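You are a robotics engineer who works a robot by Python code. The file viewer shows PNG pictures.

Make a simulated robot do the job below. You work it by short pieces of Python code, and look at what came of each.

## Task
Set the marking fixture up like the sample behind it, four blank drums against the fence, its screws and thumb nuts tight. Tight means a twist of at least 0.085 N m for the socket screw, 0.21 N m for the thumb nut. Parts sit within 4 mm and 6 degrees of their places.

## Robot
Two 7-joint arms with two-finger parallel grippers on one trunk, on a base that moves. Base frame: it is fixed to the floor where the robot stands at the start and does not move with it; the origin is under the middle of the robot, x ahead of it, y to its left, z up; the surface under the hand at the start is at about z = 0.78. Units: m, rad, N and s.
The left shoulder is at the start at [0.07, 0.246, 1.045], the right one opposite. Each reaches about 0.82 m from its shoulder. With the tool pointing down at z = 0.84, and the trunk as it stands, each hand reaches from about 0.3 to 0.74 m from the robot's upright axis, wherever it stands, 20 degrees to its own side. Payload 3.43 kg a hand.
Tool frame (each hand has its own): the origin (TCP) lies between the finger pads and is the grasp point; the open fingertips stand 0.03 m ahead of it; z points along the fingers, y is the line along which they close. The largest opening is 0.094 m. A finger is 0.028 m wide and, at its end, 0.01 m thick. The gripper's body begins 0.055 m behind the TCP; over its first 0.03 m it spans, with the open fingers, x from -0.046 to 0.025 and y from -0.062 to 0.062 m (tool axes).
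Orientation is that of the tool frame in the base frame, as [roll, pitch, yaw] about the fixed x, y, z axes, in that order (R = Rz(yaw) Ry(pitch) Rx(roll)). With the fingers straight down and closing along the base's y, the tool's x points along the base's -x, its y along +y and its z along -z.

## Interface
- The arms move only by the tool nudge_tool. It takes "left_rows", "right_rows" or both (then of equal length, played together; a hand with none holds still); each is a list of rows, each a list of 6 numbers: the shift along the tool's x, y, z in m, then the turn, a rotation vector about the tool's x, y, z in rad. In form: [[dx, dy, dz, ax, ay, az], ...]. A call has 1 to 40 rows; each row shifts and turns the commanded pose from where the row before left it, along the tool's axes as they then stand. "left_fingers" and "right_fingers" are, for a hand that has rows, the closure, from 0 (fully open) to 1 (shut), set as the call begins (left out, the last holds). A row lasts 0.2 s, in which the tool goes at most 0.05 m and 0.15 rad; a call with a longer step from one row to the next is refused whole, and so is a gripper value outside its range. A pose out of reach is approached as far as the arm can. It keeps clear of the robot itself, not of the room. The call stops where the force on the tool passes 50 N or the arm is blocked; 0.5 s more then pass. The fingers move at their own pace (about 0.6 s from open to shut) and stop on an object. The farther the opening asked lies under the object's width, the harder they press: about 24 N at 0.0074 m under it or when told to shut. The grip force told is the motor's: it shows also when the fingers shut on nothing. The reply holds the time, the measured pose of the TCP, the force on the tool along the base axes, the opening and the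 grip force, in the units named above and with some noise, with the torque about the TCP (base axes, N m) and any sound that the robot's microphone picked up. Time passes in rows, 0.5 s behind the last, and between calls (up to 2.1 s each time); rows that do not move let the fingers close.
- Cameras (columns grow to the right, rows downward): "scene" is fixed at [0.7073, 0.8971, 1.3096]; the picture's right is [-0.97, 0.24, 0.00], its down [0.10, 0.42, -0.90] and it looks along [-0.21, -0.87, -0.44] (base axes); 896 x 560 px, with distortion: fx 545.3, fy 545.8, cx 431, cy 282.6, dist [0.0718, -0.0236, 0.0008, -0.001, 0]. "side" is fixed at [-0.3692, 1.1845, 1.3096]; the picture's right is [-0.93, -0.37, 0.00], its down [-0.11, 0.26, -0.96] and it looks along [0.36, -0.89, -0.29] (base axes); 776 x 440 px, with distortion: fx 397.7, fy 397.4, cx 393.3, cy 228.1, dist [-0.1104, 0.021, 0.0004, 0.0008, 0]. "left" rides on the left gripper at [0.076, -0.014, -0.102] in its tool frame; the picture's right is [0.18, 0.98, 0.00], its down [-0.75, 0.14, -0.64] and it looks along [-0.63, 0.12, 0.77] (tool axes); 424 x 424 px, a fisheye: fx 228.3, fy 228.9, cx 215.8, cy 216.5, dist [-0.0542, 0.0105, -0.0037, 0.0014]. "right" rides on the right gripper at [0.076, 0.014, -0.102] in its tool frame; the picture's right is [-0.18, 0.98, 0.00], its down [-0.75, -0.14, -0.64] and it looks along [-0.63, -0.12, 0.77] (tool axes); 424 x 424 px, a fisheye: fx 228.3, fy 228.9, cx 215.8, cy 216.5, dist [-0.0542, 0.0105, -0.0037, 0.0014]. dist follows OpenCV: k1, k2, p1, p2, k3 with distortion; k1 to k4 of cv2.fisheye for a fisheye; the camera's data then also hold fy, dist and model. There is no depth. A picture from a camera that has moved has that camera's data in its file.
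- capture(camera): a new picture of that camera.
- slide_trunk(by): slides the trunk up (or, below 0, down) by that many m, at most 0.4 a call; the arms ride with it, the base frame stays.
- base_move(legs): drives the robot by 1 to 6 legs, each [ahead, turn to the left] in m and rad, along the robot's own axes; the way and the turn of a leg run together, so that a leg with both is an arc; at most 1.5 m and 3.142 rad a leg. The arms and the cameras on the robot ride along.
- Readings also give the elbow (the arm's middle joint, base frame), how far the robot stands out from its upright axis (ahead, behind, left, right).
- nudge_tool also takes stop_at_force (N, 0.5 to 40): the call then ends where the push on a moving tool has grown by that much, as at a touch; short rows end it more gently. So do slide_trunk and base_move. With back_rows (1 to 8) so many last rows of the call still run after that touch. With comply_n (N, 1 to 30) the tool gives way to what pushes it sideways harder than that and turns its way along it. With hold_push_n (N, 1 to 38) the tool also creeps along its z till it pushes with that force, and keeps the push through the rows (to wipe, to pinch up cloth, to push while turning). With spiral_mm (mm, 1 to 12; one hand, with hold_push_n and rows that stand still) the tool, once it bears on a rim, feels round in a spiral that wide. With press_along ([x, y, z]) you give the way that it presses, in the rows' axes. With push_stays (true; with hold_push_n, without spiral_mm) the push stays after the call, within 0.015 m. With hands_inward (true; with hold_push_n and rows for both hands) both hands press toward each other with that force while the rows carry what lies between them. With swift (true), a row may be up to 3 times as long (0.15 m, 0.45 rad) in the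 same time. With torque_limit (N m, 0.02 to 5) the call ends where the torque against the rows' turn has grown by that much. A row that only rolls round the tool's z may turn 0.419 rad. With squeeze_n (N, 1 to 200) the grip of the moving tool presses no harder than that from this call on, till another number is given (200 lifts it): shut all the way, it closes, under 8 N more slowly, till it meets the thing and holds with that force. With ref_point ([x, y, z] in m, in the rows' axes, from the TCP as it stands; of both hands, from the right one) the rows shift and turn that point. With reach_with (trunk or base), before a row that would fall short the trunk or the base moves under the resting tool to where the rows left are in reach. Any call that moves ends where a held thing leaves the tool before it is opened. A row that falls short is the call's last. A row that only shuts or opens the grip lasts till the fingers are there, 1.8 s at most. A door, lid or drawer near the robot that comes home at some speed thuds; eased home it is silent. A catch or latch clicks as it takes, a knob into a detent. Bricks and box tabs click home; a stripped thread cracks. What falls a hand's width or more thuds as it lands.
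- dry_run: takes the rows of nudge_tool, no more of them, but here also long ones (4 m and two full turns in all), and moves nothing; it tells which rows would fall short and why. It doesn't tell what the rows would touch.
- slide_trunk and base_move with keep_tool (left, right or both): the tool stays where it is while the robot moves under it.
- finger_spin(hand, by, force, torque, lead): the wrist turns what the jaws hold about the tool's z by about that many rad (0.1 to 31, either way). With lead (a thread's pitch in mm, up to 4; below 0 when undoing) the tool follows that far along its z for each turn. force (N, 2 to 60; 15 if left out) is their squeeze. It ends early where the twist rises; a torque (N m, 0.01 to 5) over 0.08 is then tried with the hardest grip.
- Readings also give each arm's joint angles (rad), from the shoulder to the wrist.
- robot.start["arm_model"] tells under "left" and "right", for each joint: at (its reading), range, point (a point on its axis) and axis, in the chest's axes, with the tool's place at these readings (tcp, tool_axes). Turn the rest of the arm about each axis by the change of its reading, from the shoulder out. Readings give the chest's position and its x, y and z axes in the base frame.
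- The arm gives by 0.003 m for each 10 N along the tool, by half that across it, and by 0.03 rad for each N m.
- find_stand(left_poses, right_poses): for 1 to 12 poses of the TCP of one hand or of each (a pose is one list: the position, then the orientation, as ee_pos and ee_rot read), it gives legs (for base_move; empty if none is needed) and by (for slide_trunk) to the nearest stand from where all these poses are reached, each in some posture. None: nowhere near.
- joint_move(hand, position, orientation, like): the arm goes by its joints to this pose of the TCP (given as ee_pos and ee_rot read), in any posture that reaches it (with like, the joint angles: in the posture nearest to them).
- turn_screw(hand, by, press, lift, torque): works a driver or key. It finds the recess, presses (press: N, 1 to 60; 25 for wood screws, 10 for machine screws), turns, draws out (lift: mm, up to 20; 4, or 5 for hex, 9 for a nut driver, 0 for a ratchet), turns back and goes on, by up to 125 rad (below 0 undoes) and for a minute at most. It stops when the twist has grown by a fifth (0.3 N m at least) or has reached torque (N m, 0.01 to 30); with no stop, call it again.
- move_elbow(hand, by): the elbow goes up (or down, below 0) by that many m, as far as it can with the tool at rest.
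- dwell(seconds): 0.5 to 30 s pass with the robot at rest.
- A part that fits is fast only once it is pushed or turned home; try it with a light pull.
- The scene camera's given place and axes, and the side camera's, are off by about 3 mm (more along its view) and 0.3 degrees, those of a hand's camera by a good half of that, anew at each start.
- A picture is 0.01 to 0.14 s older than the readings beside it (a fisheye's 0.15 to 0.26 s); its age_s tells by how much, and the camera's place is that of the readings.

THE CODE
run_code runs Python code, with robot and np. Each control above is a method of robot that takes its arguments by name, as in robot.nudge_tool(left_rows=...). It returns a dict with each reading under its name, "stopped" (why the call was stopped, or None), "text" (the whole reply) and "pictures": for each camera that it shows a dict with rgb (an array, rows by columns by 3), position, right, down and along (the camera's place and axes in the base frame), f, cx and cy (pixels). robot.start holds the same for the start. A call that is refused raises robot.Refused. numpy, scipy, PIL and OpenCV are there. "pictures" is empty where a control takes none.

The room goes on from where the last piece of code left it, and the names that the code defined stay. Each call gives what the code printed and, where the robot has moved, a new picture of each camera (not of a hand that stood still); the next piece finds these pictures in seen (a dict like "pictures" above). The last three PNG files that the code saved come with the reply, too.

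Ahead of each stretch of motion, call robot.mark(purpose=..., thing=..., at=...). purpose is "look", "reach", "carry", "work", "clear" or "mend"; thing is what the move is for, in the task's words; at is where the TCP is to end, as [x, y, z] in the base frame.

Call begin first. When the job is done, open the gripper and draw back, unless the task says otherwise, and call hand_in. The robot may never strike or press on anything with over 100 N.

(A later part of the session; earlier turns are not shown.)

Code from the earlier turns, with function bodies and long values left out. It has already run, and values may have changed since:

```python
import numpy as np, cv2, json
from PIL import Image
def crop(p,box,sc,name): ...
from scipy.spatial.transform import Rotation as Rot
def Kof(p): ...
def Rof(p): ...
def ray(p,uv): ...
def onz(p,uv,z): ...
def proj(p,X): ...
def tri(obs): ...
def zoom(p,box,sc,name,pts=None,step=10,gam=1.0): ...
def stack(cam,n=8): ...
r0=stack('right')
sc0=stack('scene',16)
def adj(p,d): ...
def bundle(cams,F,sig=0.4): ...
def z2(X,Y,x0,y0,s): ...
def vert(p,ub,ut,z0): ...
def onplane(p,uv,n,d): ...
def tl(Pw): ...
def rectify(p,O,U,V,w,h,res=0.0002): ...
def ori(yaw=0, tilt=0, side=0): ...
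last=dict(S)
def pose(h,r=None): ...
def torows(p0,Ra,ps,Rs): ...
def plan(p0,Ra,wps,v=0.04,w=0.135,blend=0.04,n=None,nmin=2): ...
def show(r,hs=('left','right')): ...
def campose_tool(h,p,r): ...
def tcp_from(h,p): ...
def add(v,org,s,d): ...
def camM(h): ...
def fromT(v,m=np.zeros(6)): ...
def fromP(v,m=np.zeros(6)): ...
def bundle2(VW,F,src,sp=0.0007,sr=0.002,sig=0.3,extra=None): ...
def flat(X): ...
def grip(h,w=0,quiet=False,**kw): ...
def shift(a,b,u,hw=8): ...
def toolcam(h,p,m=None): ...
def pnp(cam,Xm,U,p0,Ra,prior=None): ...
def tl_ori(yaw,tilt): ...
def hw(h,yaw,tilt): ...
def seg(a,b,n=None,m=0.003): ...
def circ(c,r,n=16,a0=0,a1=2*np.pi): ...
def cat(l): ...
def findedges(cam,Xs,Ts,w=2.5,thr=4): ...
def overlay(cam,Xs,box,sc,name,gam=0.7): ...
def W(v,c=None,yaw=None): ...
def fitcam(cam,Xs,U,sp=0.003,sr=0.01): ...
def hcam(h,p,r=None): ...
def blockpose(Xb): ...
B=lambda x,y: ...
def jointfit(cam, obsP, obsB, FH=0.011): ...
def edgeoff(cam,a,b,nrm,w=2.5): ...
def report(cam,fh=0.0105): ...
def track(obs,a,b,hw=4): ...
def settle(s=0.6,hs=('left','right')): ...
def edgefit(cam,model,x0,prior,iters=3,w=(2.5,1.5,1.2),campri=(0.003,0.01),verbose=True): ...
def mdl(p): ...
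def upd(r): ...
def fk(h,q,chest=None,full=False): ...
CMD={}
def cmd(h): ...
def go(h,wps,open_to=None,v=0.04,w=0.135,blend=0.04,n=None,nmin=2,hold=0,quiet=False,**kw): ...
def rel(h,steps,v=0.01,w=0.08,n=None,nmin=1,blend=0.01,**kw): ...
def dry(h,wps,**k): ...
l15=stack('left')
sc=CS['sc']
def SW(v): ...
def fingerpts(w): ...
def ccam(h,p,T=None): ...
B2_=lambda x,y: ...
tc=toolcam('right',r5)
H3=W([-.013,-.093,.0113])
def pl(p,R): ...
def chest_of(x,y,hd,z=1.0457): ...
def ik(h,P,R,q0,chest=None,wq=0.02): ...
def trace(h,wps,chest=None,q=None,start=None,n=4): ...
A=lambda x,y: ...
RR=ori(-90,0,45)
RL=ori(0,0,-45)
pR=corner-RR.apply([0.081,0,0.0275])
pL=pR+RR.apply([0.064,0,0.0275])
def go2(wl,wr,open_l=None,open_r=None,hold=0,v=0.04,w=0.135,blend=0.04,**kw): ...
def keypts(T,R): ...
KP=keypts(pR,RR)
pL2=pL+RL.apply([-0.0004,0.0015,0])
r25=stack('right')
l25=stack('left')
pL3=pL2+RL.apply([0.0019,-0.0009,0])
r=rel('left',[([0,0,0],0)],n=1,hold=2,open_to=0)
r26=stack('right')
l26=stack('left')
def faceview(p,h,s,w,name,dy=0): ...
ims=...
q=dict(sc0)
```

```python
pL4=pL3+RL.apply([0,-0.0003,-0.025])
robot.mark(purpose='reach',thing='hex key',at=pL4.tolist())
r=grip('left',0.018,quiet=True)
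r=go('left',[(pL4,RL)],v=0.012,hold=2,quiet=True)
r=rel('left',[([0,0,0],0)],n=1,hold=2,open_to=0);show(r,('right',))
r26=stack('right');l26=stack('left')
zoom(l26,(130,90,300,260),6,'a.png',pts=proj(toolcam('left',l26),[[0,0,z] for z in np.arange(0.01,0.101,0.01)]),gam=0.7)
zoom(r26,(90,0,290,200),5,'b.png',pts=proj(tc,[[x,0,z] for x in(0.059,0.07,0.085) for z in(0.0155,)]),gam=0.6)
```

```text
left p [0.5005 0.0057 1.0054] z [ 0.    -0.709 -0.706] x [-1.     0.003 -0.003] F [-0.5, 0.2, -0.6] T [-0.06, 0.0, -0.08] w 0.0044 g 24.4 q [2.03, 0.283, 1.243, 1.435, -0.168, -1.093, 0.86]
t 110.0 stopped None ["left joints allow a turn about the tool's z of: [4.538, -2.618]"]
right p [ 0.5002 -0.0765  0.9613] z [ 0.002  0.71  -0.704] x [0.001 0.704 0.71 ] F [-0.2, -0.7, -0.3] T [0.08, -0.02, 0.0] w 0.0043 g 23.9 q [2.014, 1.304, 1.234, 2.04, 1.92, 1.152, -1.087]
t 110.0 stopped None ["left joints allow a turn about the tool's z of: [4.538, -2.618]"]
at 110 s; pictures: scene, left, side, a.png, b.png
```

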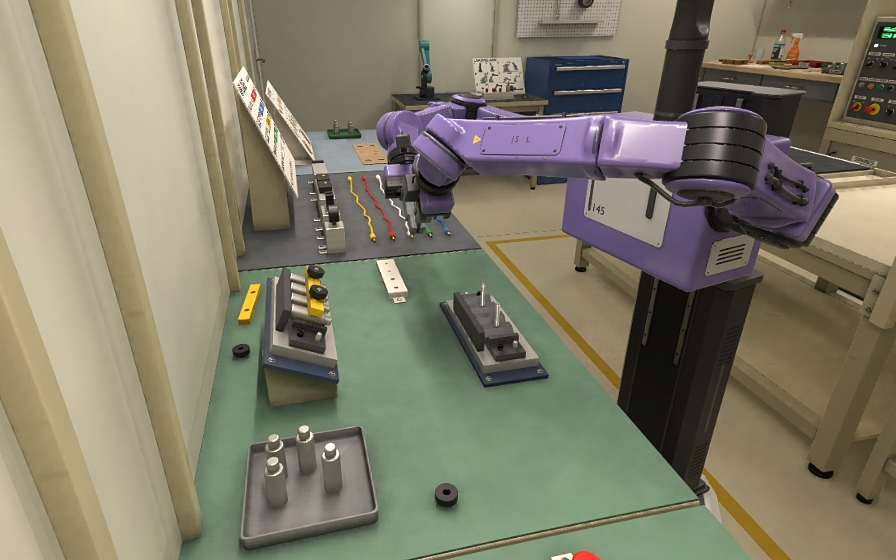

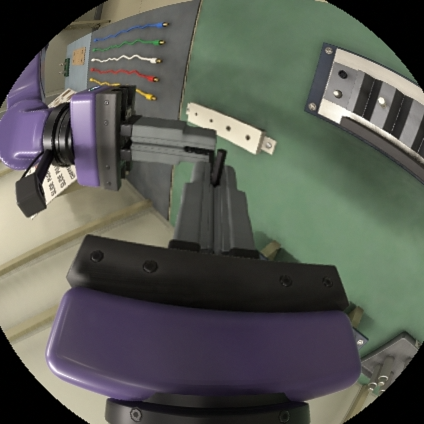

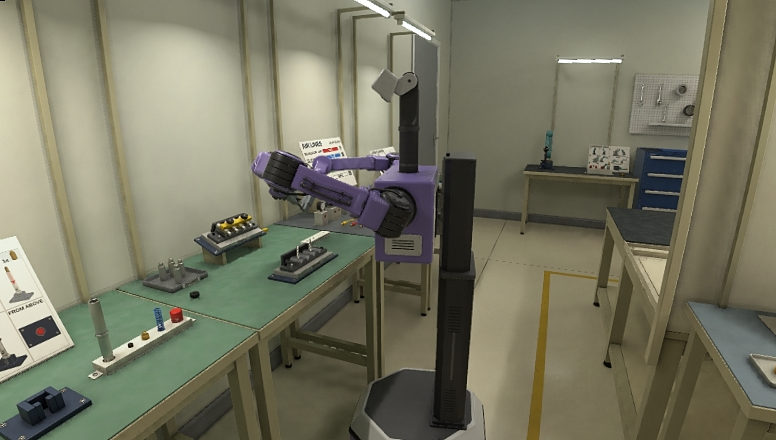

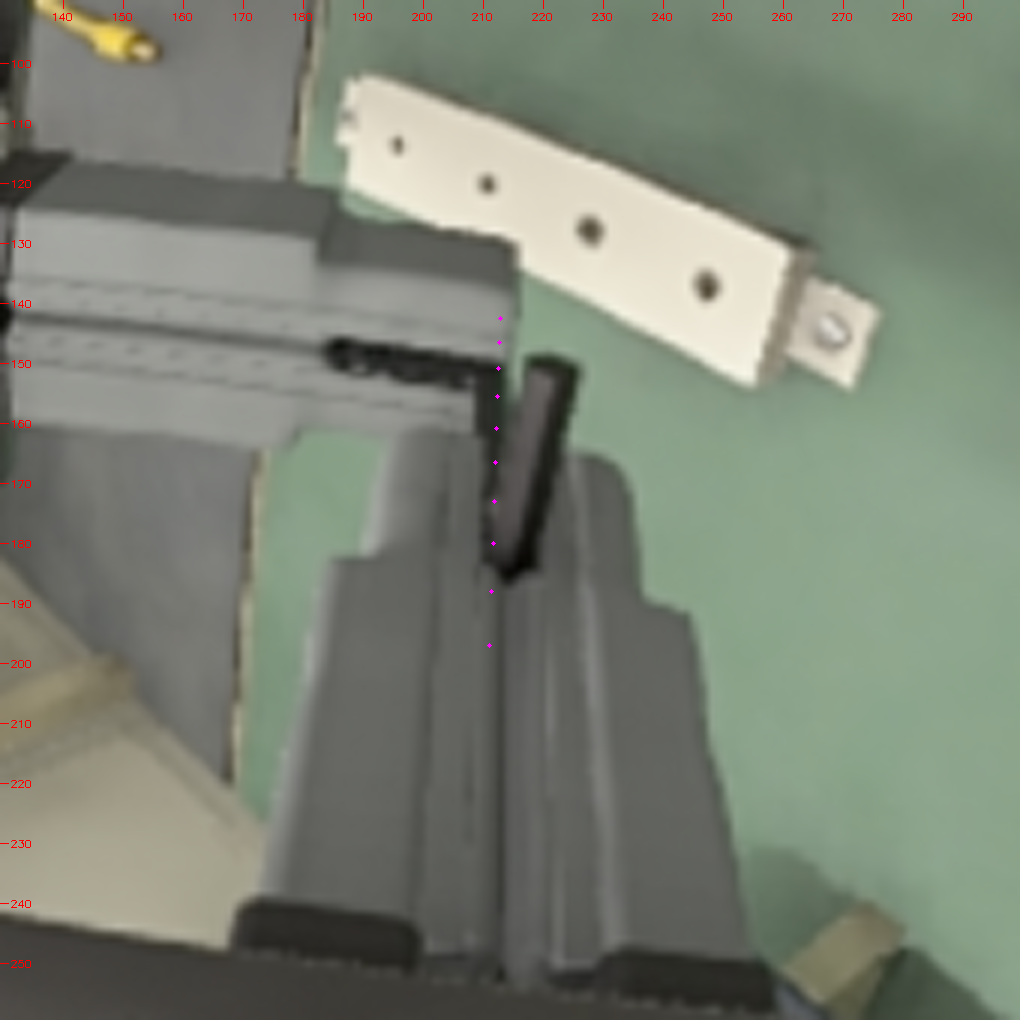

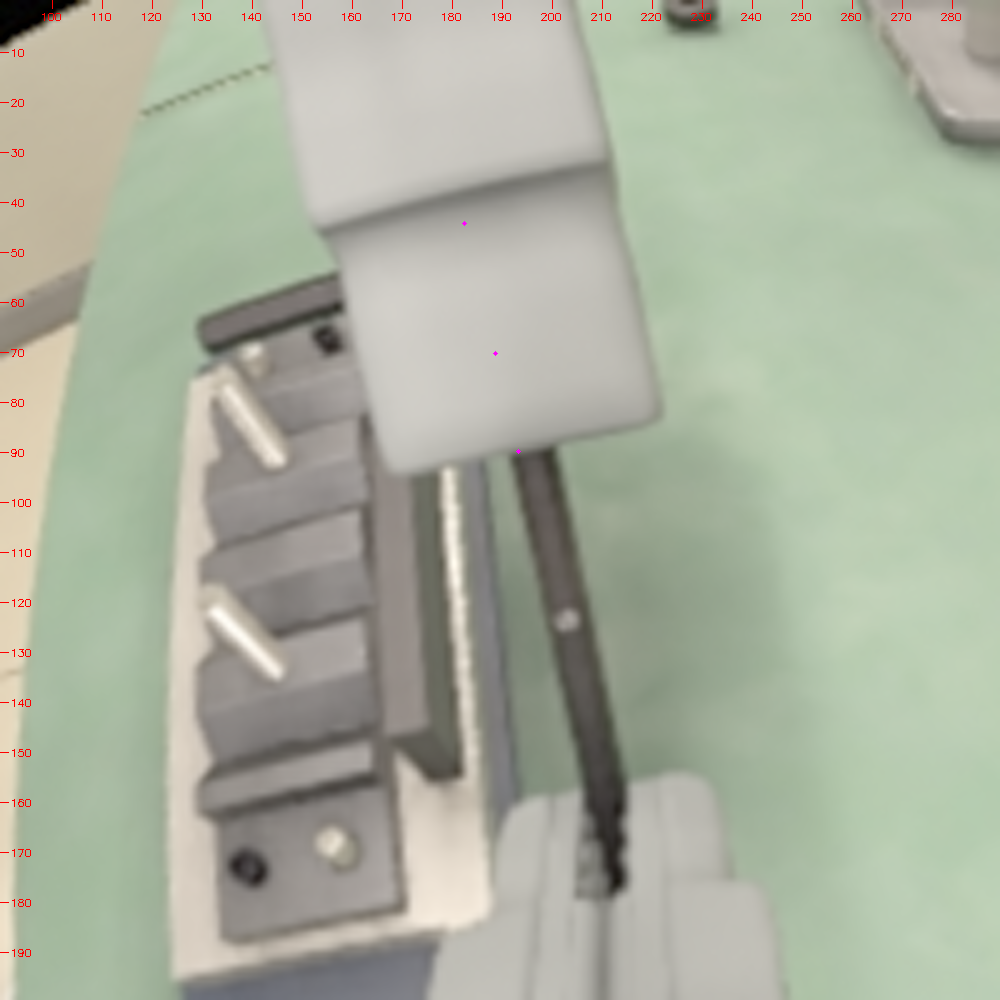

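```python
HO=dict(pR=pR.copy(),RR=RR,pL=pL4.copy(),RL=RL)
park=np.array([0.56,-0.135,0.93])
robot.mark(purpose='clear',thing='hex key',at=park.tolist())
r=grip('right',0.024,quiet=True)
r=go('right',[(pR-RR.apply([0.005,0,0.04]),RR),(park,ori(-70,0,45))],v=0.03,blend=0.015,quiet=True)
robot.mark(purpose='carry',thing='hex key to the socket screw',at=[H3[0],H3[1],0.934])
r=go('left',[([H3[0]+0.01,H3[1],0.985],ori(0)),([H3[0],H3[1],0.934],ori(0))],hold=3,v=0.03,blend=0.025)
l27=stack('left');r27=stack('right');sc27=stack('scene')
T,Rl=cmd('left');pts=[T+Rl.apply([0,0,z]) for z in(0.03,0.06,0.1005)]+[H3+[0,0,0.0105],H3]
zoom(l27,(160,90,280,200),9,'a.png',pts=proj(ccam('left',l27),pts),gam=0.6)
u=proj(ccam('right',r27),pts[2]).astype(int);print(u)
zoom(r27,(max(0,u[0]-50),max(0,u[1]-60),u[0]+50,u[1]+40),9,'b.png',pts=proj(ccam('right',r27),pts),gam=0.6)
zoom(sc27,(455,240,510,310),14,'c.png',pts=proj(sc,pts),gam=0.6,step=5)
```

```text
left p [ 0.391  -0.001   0.9356] z [-0.    -0.001 -1.   ] x [-1.     0.002 -0.   ] F [0.7, 0.2, -0.2] T [0.0, 0.03, 0.01] w 0.0044 g 23.7 q [2.447, -0.084, 1.033, 1.667, -0.255, -1.297, 1.374]
t 115.1 stopped None ["left joints allow a turn about the tool's z of: [5.585, -1.222]"]
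[85 93]
at 115 s; pictures: scene, right, left, side, a.png, b.png, c.png
```

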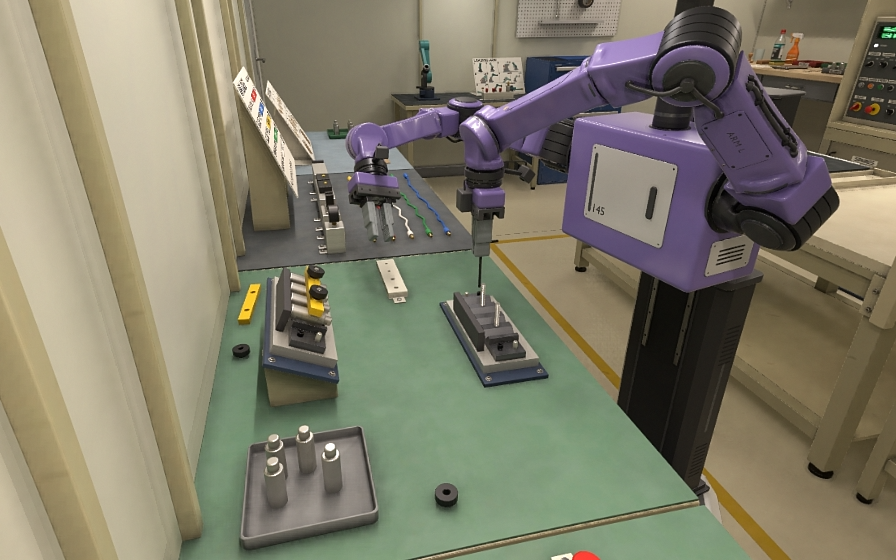

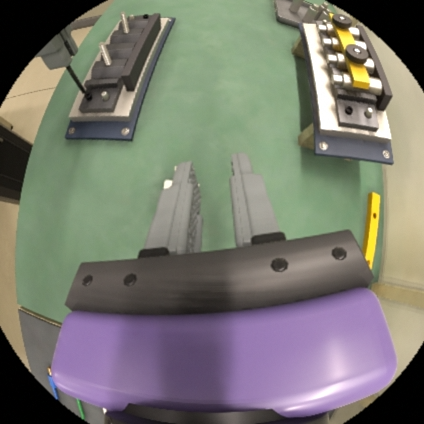

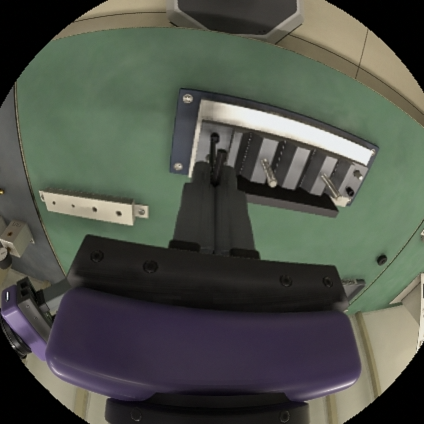

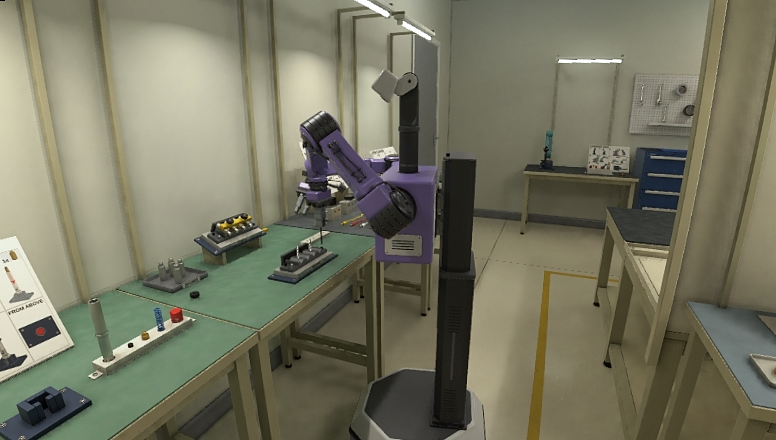

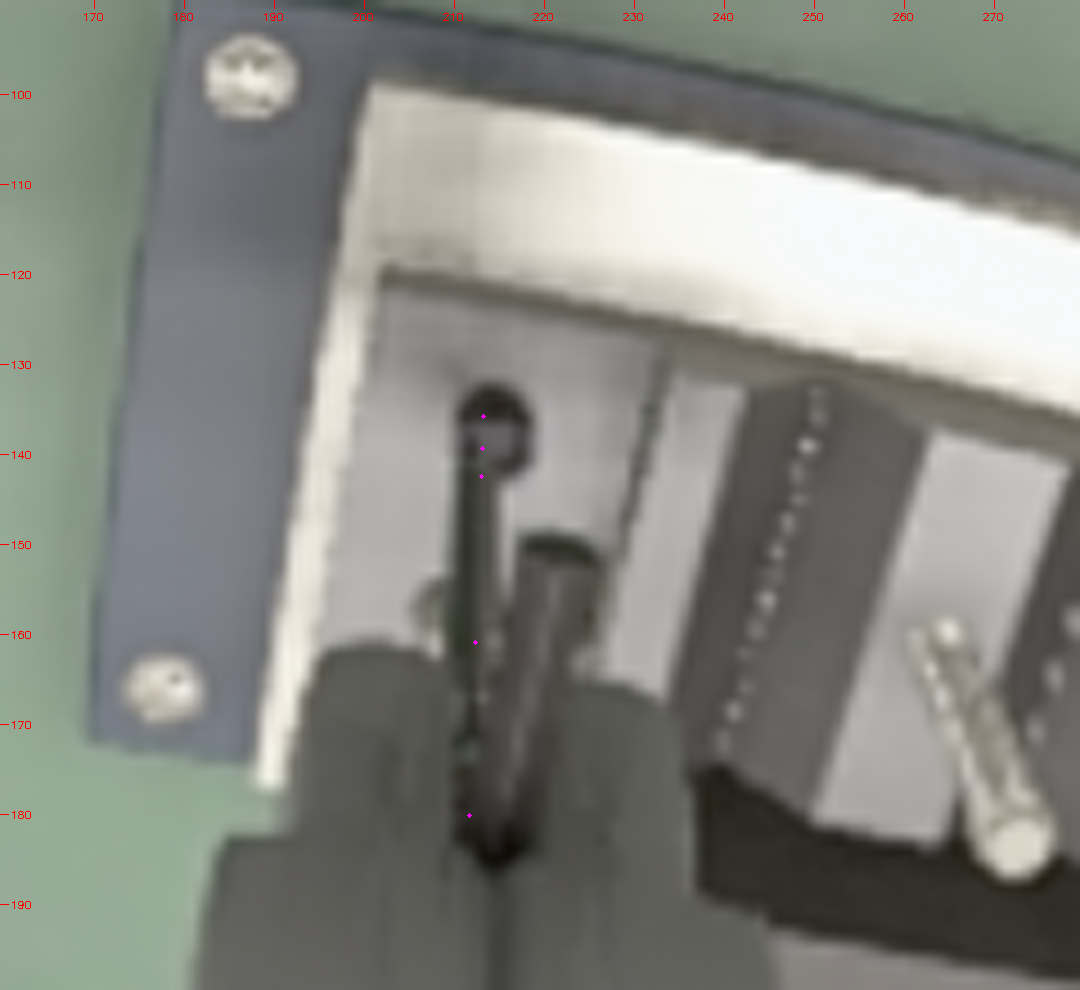

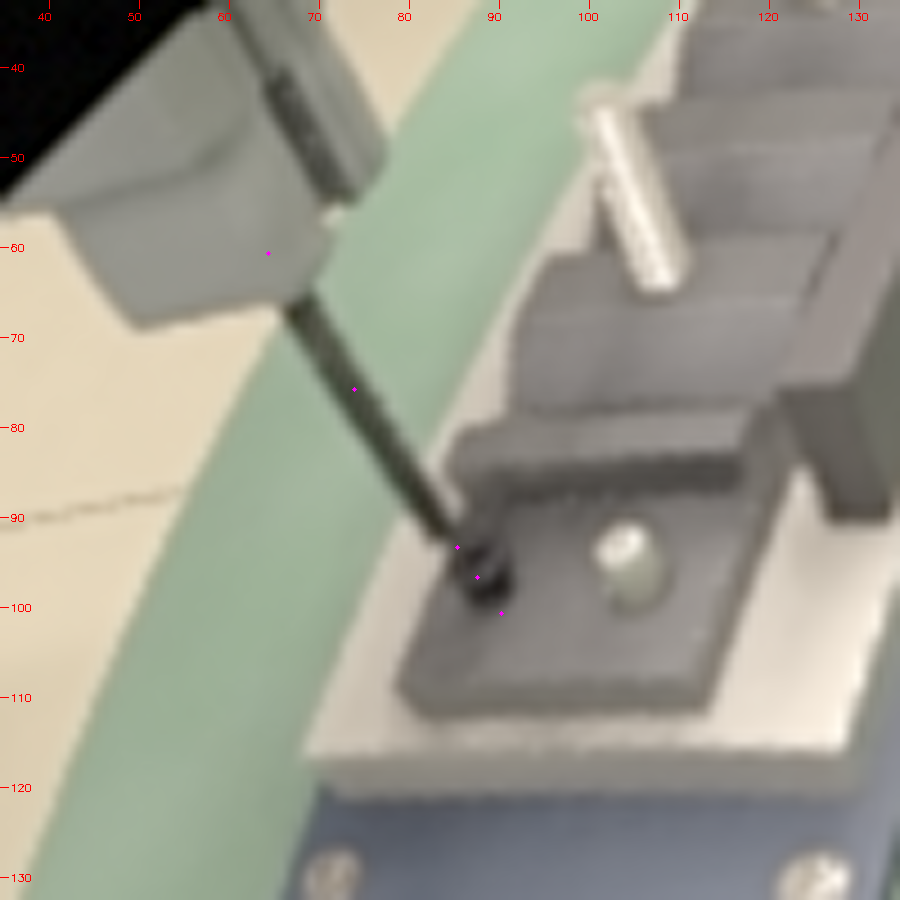

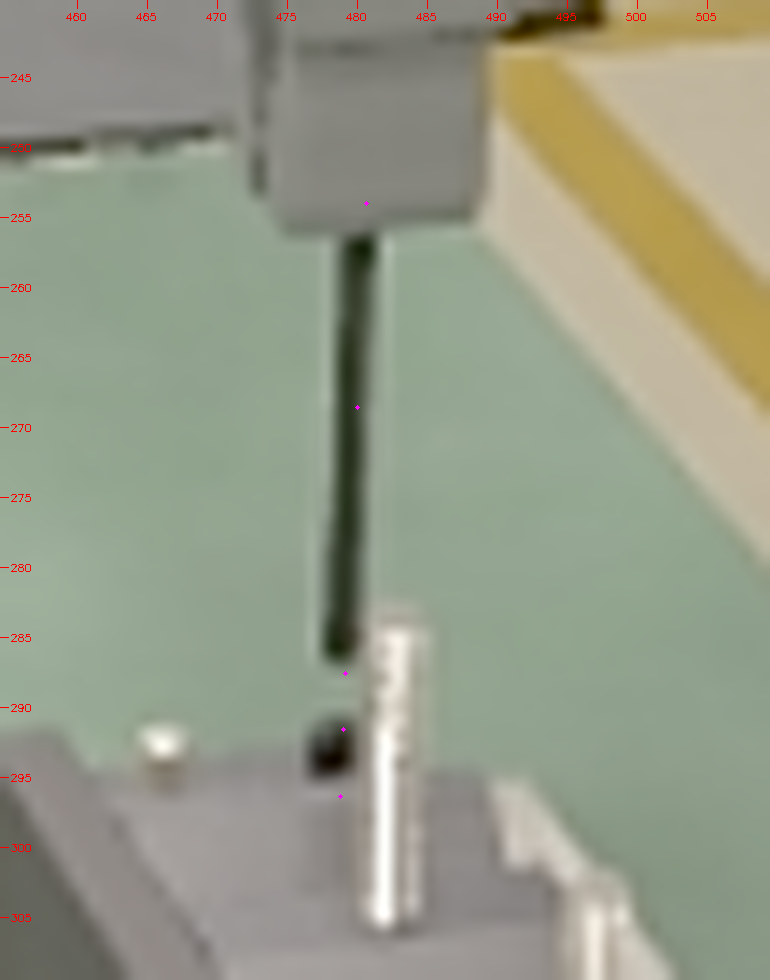

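```python
r=rel('left',[([0.0006,0.0019,-0.006],0)],n=2,hold=2)
S3=cmd('left')
robot.mark(purpose='work',thing='socket screw',at=[float(v) for v in S3[0]+[0,0,-0.013]])
r=upd(robot.turn_screw(hand='left',by=60,press=6,lift=5,torque=0.15));CMD.pop('left',None);show(r,('left',))
l28=stack('left');r28=stack('right');sc28=stack('scene')
zoom(l28,(160,90,280,200),9,'a.png',gam=0.6)
zoom(r28,(35,33,135,133),9,'b.png',gam=0.6)
zoom(sc28,(455,240,510,310),14,'c.png',gam=0.6,step=5)
```

```text
left p [0.3898 0.0002 0.9281] z [-0.    -0.002 -1.   ] x [-1.     0.002  0.   ] F [-0.4, 1.3, 0.3] T [-0.01, -0.01, -0.01] w 0.0044 g 23.4 q [2.442, -0.086, 1.025, 1.676, -0.267, -1.276, 1.368]
t 116.0 stopped None ["left joints allow a turn about the tool's z of: [5.585, -1.222]"]
left p [0.3908 0.0006 0.9255] z [ 0.01   0.004 -1.   ] x [-0.15  -0.989 -0.006] F [0.5, 0.1, -1.2] T [-0.02, 0.01, 0.0] w 0.0044 g 24.0 q [1.89, 0.098, 1.489, 1.686, -0.707, -1.799, -2.969]
t 170.4 stopped None ['turned: 14.277']
at 170 s; pictures: scene, left, side, a.png, b.png, c.png
```

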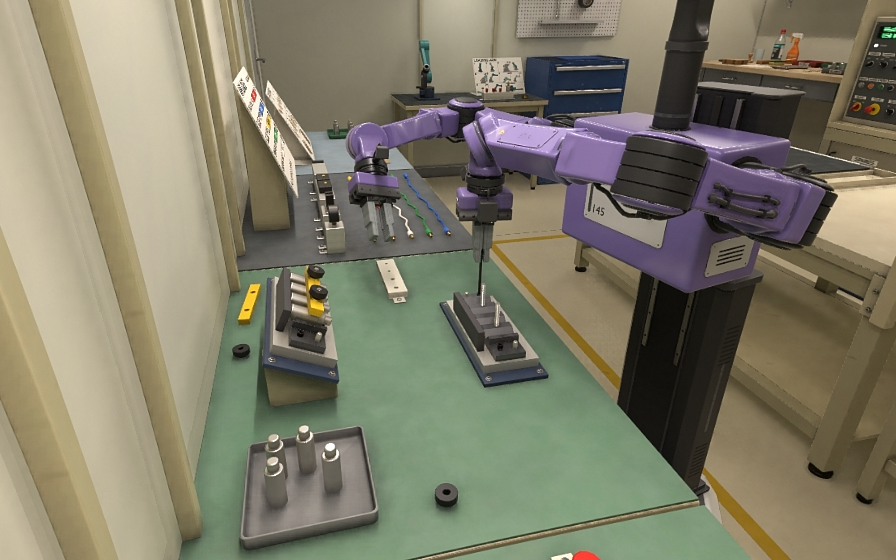

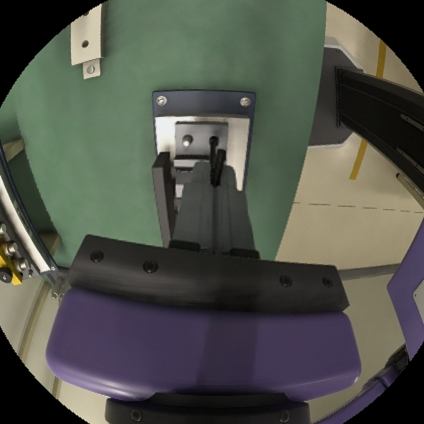

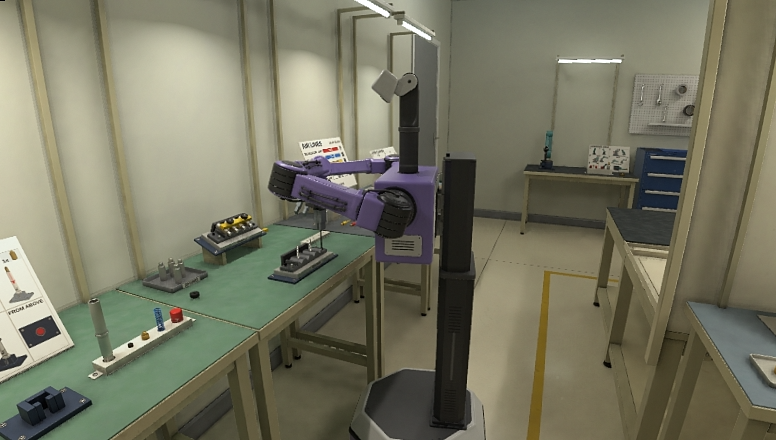

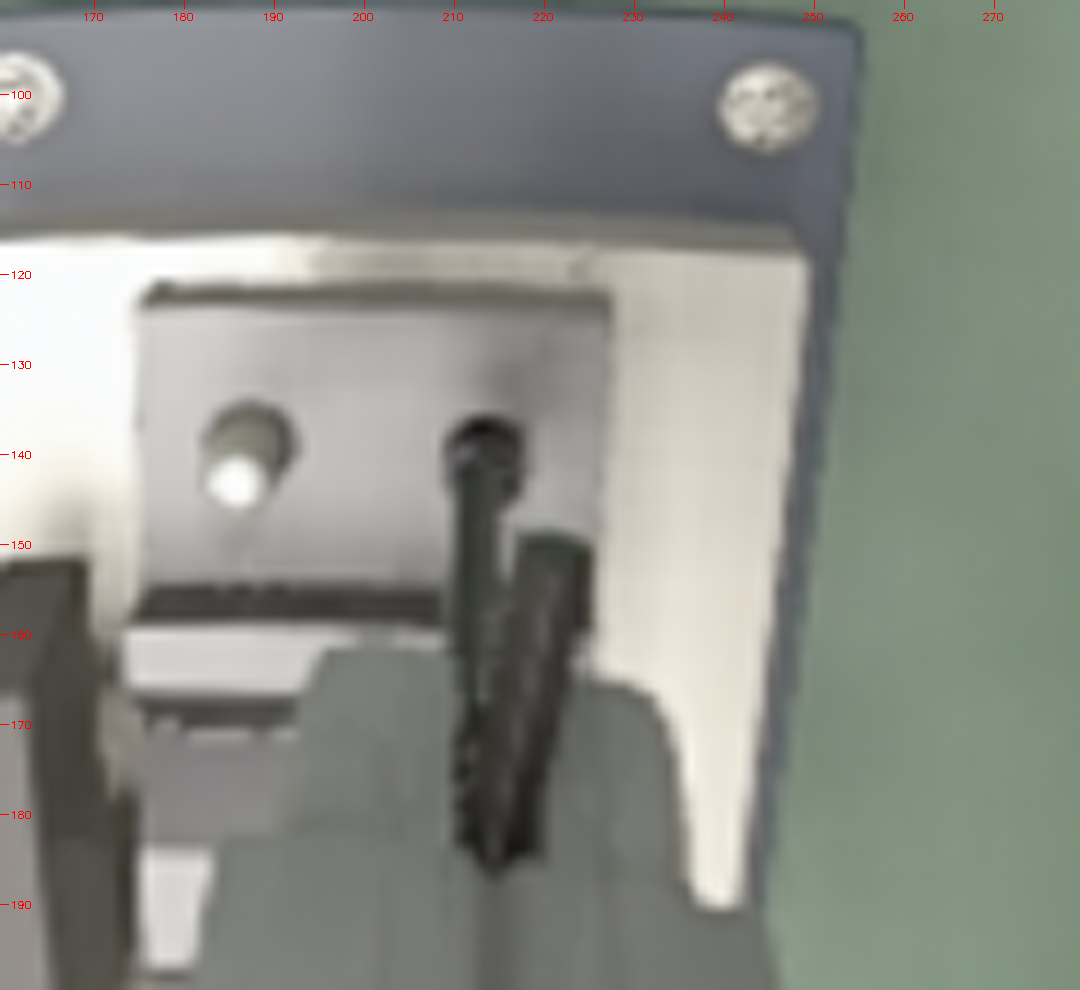

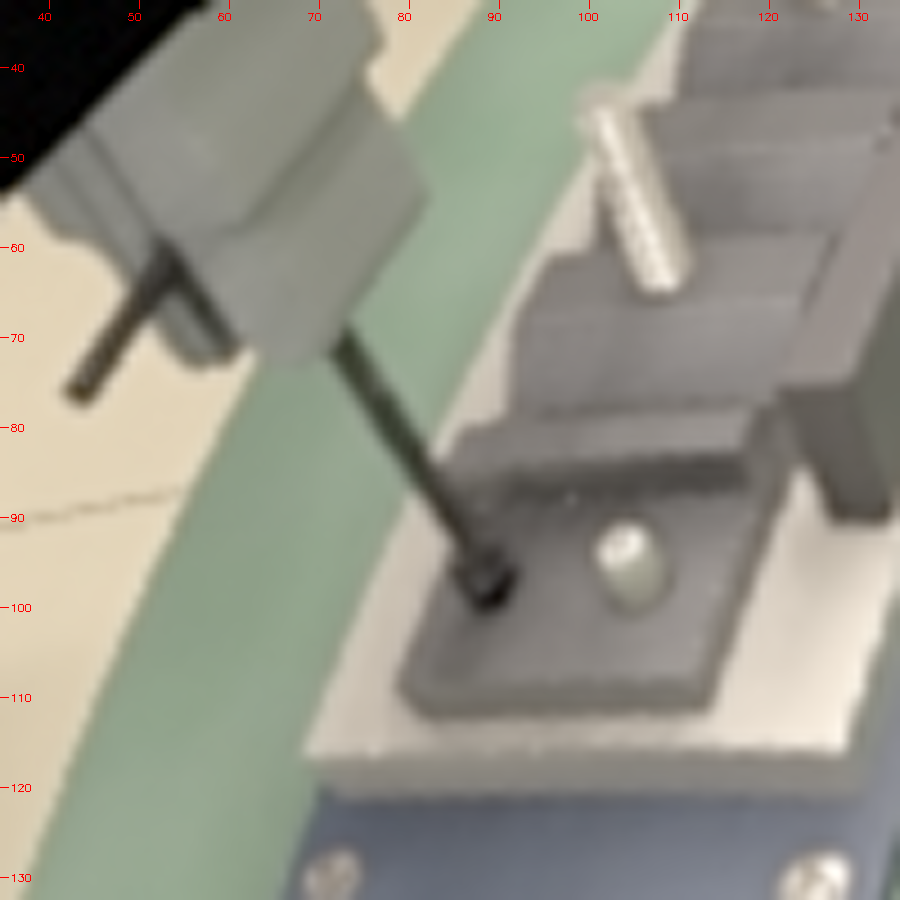

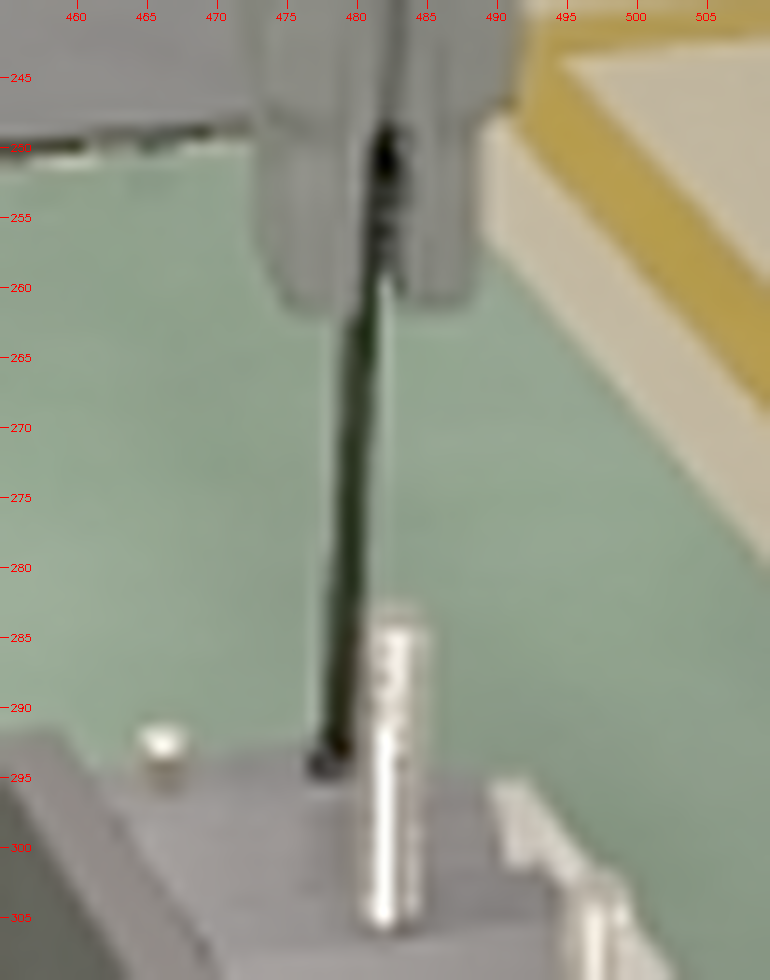

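```python
def upright(h,L,shift=(0,0,0),yaw=0):
    p,R=pose(h);z=R.apply([0,0,1]);tip=p+z*L;ax=np.cross(z,[0,0,-1]);R2=Rot.from_euler('z',yaw,degrees=True)*Rot.from_rotvec(ax)*R
    CMD.pop(h,None)
    return go(h,[(tip+np.array([0,0,L])+shift,R2)],n=2,hold=1,quiet=True)
print(r['text'])
r=upright('left',0.1005,(-0.0009,0,0.0015))
r=upd(robot.turn_screw(hand='left',by=60,press=6,lift=5,torque=0.15));CMD.pop('left',None);show(r,('left',))
def look3():
    global l28,r28,sc28
    l28=stack('left');r28=stack('right');sc28=stack('scene')
    zoom(l28,(170,100,260,190),9,'a.png',gam=0.6)
    zoom(r28,(55,60,125,130),12,'b.png',gam=0.6)
    zoom(sc28,(455,260,510,310),14,'c.png',gam=0.6,step=5)
look3()
```

```text
time: 170.4
left_ee_pos: [0.3908, 0.0006, 0.9255]
left_ee_rot: [-3.132, 0.006, -1.721]
left_ft_force: [0.5, 0.1, -1.2]
left_torque: [-0.02, 0.01, 0.0]
left_width: 0.0044
left_finger_force: 24.0
left_joint angles: [1.89, 0.098, 1.489, 1.686, -0.707, -1.799, -2.969]
left_elbow: [0.2831, 0.3171, 1.1314]
right_ee_pos: [0.56, -0.1364, 0.9287]
right_ee_rot: [2.816, -0.726, 2.046]
right_ft_force: [0.1, -0.3, 0.1]
right_torque: [0.02, -0.01, 0.01]
right_width: 0.0235
right_finger_force: 0.0
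right_joint angles: [1.939, 1.292, 1.203, 1.785, 1.976, 1.26, -1.751]
right_elbow: [0.2858, -0.4629, 1.071]
trunk travel left (down, up): [-0.624, 0.216]
robot x, y, heading: [0.0007, 0.0018, 0.231]
stands out: [0.557, 0.272, 0.312, 0.585]
chest position: [-0.0003, -0.0005, 1.0452]
chest axes: [[0.9736, 0.2282, 0.0], [-0.2282, 0.9736, 0.0002], [0.0001, -0.0002, 1.0]]
turned: 14.277
left p [0.3885 0.0014 0.9188] z [ 0.018  0.005 -1.   ] x [-0.798 -0.602 -0.017] F [3.0, -0.4, 4.0] T [0.01, -0.17, 0.04] w 0.0044 g 23.9 q [1.239, -0.026, 2.032, 1.702, -0.621, -2.841, -3.028]
t 215.6 stopped the arm has no room here ['turned: 0.0', 'stopped: the arm has no room here']
at 216 s; pictures: scene, left, side, a.png, b.png, c.png
```

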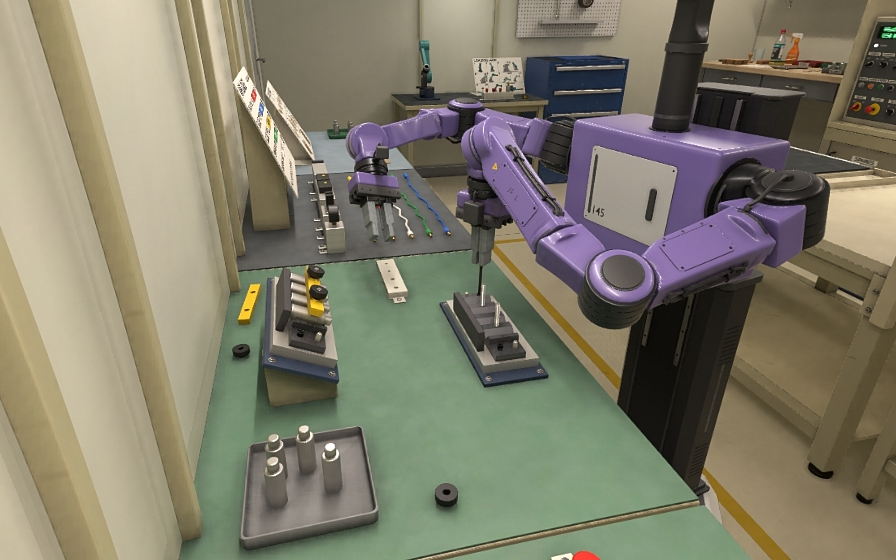

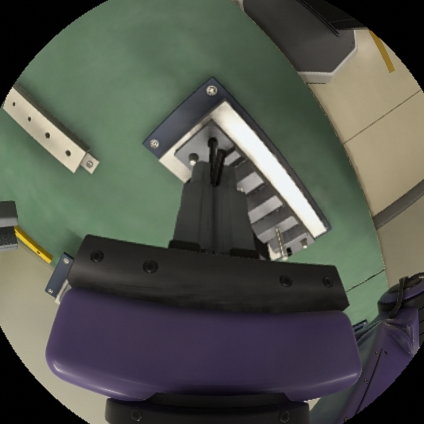

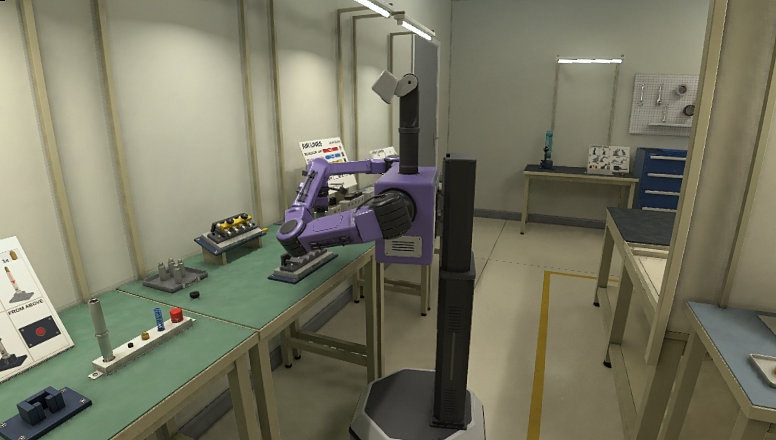

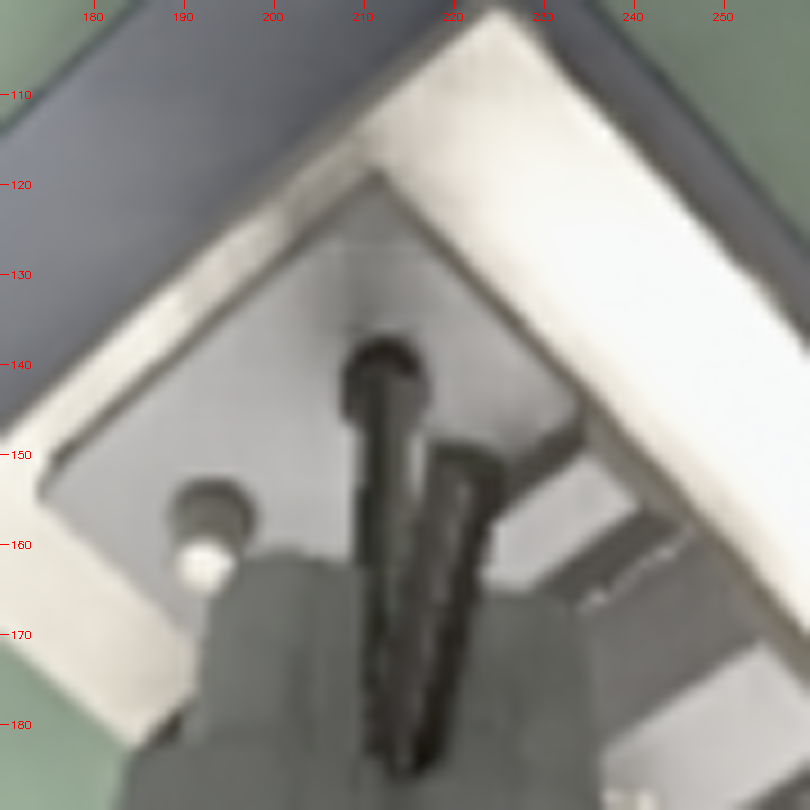

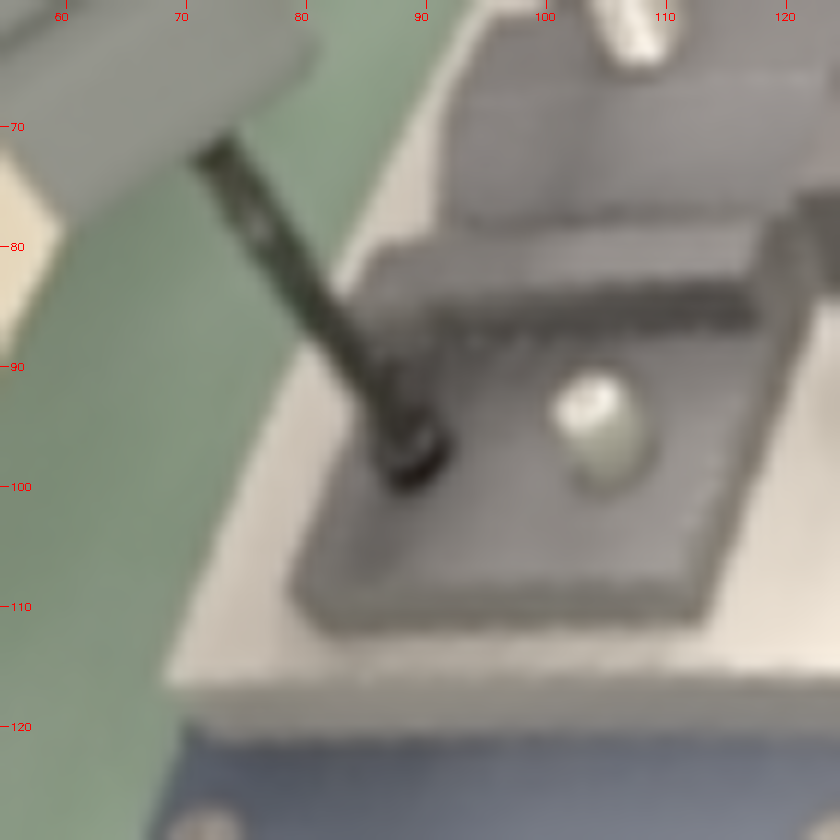

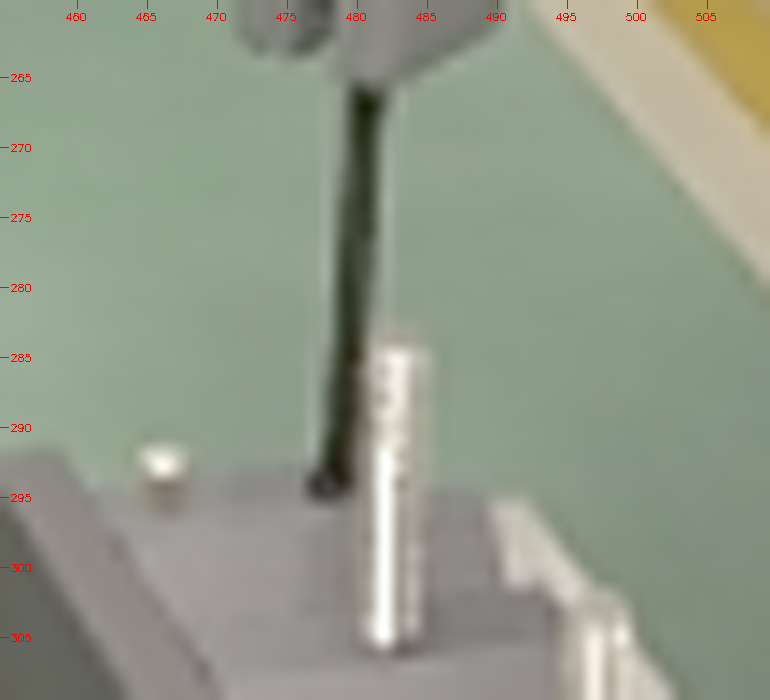

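```python
print(last['left_elbow'])
robot.mark(purpose='mend',thing='socket screw',at=[0.389,0.001,0.919])
r=upd(robot.move_elbow(hand='left',by=0.28));show(r,('left',));print(r['left_elbow'])
look3()
```

```text
[0.2878, 0.2903, 0.9611]
left p [0.3885 0.0014 0.9188] z [ 0.018  0.005 -1.   ] x [-0.798 -0.602 -0.017] F [2.0, 0.3, 5.5] T [0.0, -0.15, 0.02] w 0.0044 g 24.4 q [1.239, -0.026, 2.032, 1.702, -0.621, -2.84, -3.028]
t 216.1 stopped None ['left hand out of reach, approached as far as the arm can: row 1']
[0.2878, 0.2903, 0.9611]
at 216 s; pictures: scene, side, a.png, b.png, c.png
```

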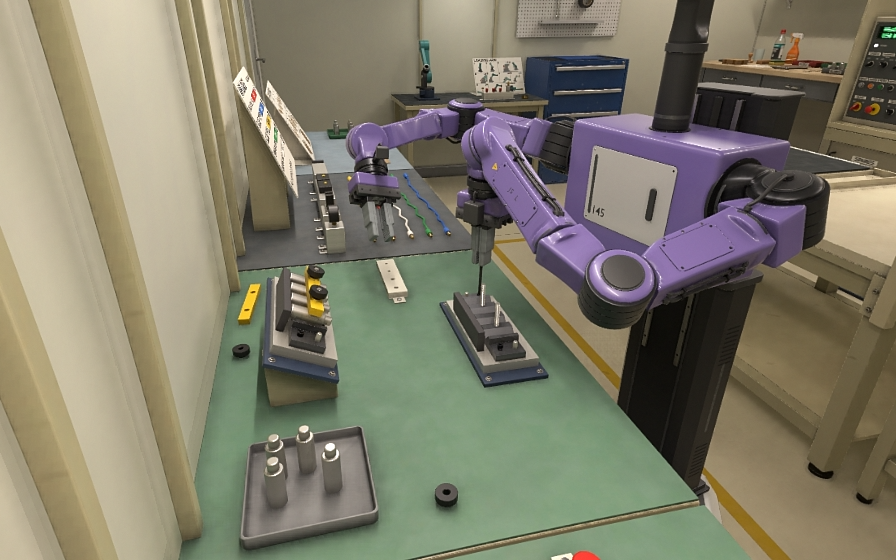

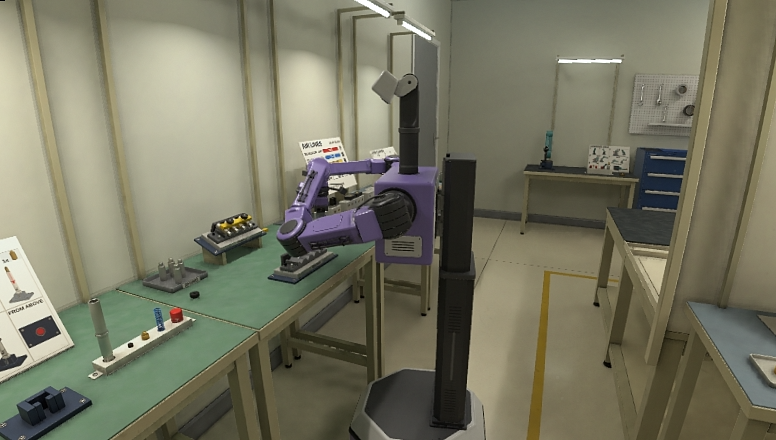

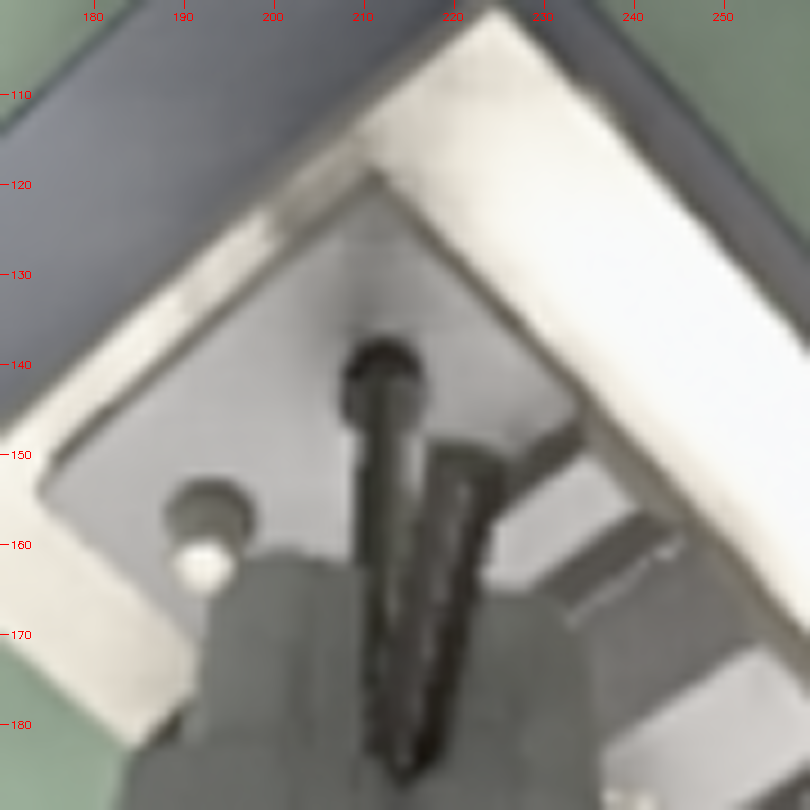

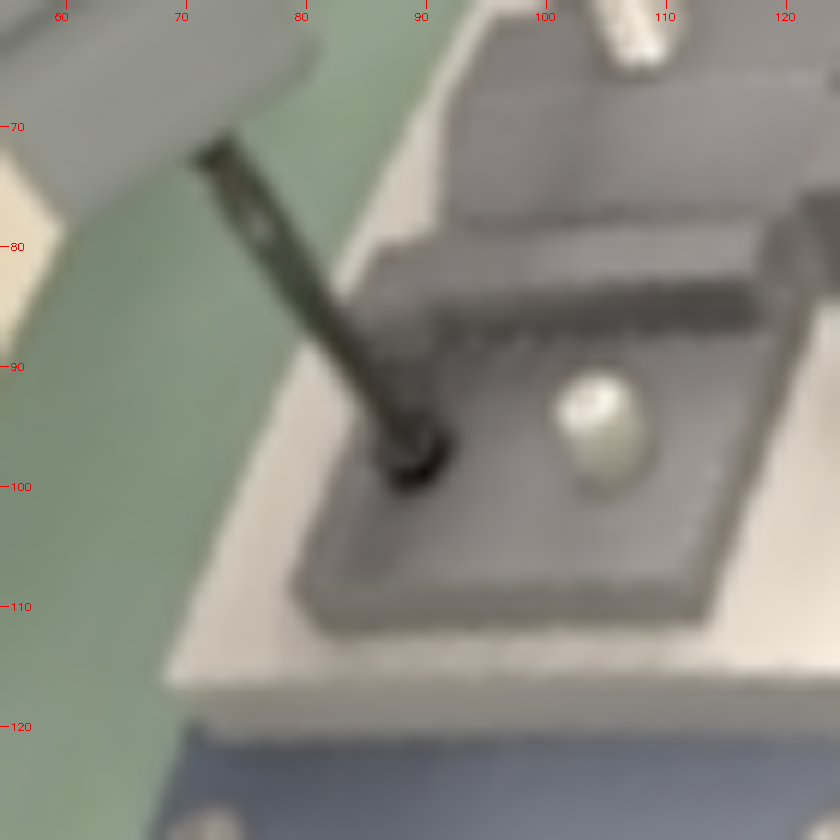

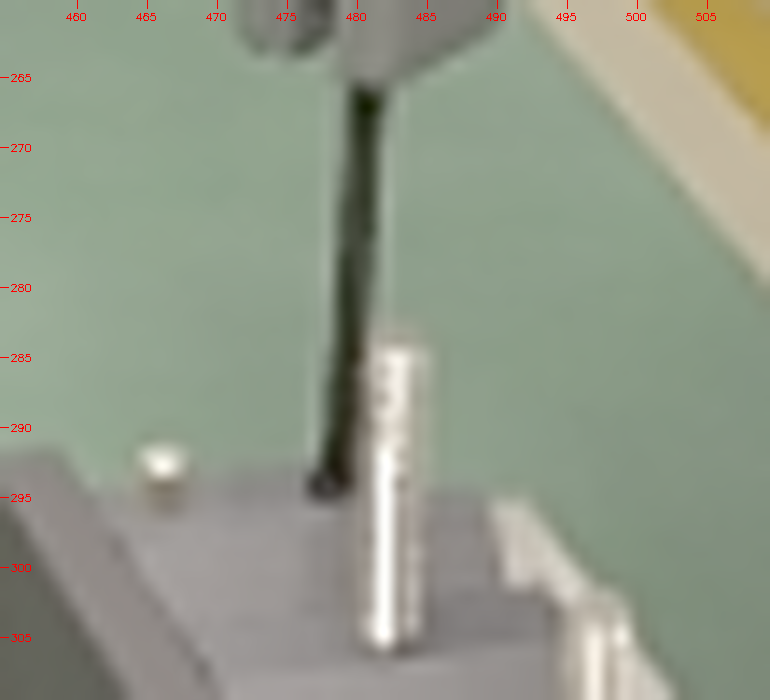

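```python
rows=[[0,0,-0.003,0,0,-0.03]]*3+[[0,0,0,0,0,-0.2]]+[[0,0,0,0,0,-0.4]]*7+[[0,0,0,0,0,-0.2]]
print(robot.dry_run(left_rows=rows)['text'])
r=upd(robot.nudge_tool(left_rows=rows));show(r,('left',));print(r['left_elbow'])
if r['left_elbow'][2]<1.18:
    r=upd(robot.move_elbow(hand='left',by=1.24-r['left_elbow'][2]));show(r,('left',));print(r['left_elbow'])
r=settle(0.5,('left',))
look3()
```

```text
every row is in reach
left p [0.3903 0.0009 0.9231] z [ 0.012  0.002 -1.   ] x [0.704 0.71  0.01 ] F [-0.2, 0.2, 0.1] T [0.01, 0.02, 0.01] w 0.0044 g 23.7 q [1.892, 0.098, 1.487, 1.691, -0.712, -1.791, -0.456]
t 219.0 stopped None ["left joints allow a turn about the tool's z of: [3.142, -3.84]"]
[0.2813, 0.3185, 1.1331]
left p [0.3907 0.0011 0.9233] z [ 0.012  0.002 -1.   ] x [0.705 0.709 0.01 ] F [0.5, 0.7, -0.6] T [0.0, -0.02, -0.02] w 0.0044 g 24.0 q [2.368, -0.04, 1.087, 1.689, -0.377, -1.319, -0.887]
t 220.4 stopped None []
[0.2275, 0.2691, 1.2394]
left p [0.3878 0.0008 0.9245] z [ 0.012  0.002 -1.   ] x [0.704 0.71  0.01 ] F [0.0, 0.1, -0.5] T [-0.01, 0.05, -0.01] w 0.0044 g 24.1 q [2.367, -0.042, 1.089, 1.689, -0.379, -1.321, -0.885]
t 221.0 stopped None []
at 221 s; pictures: scene, left, side, a.png, b.png, c.png
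```

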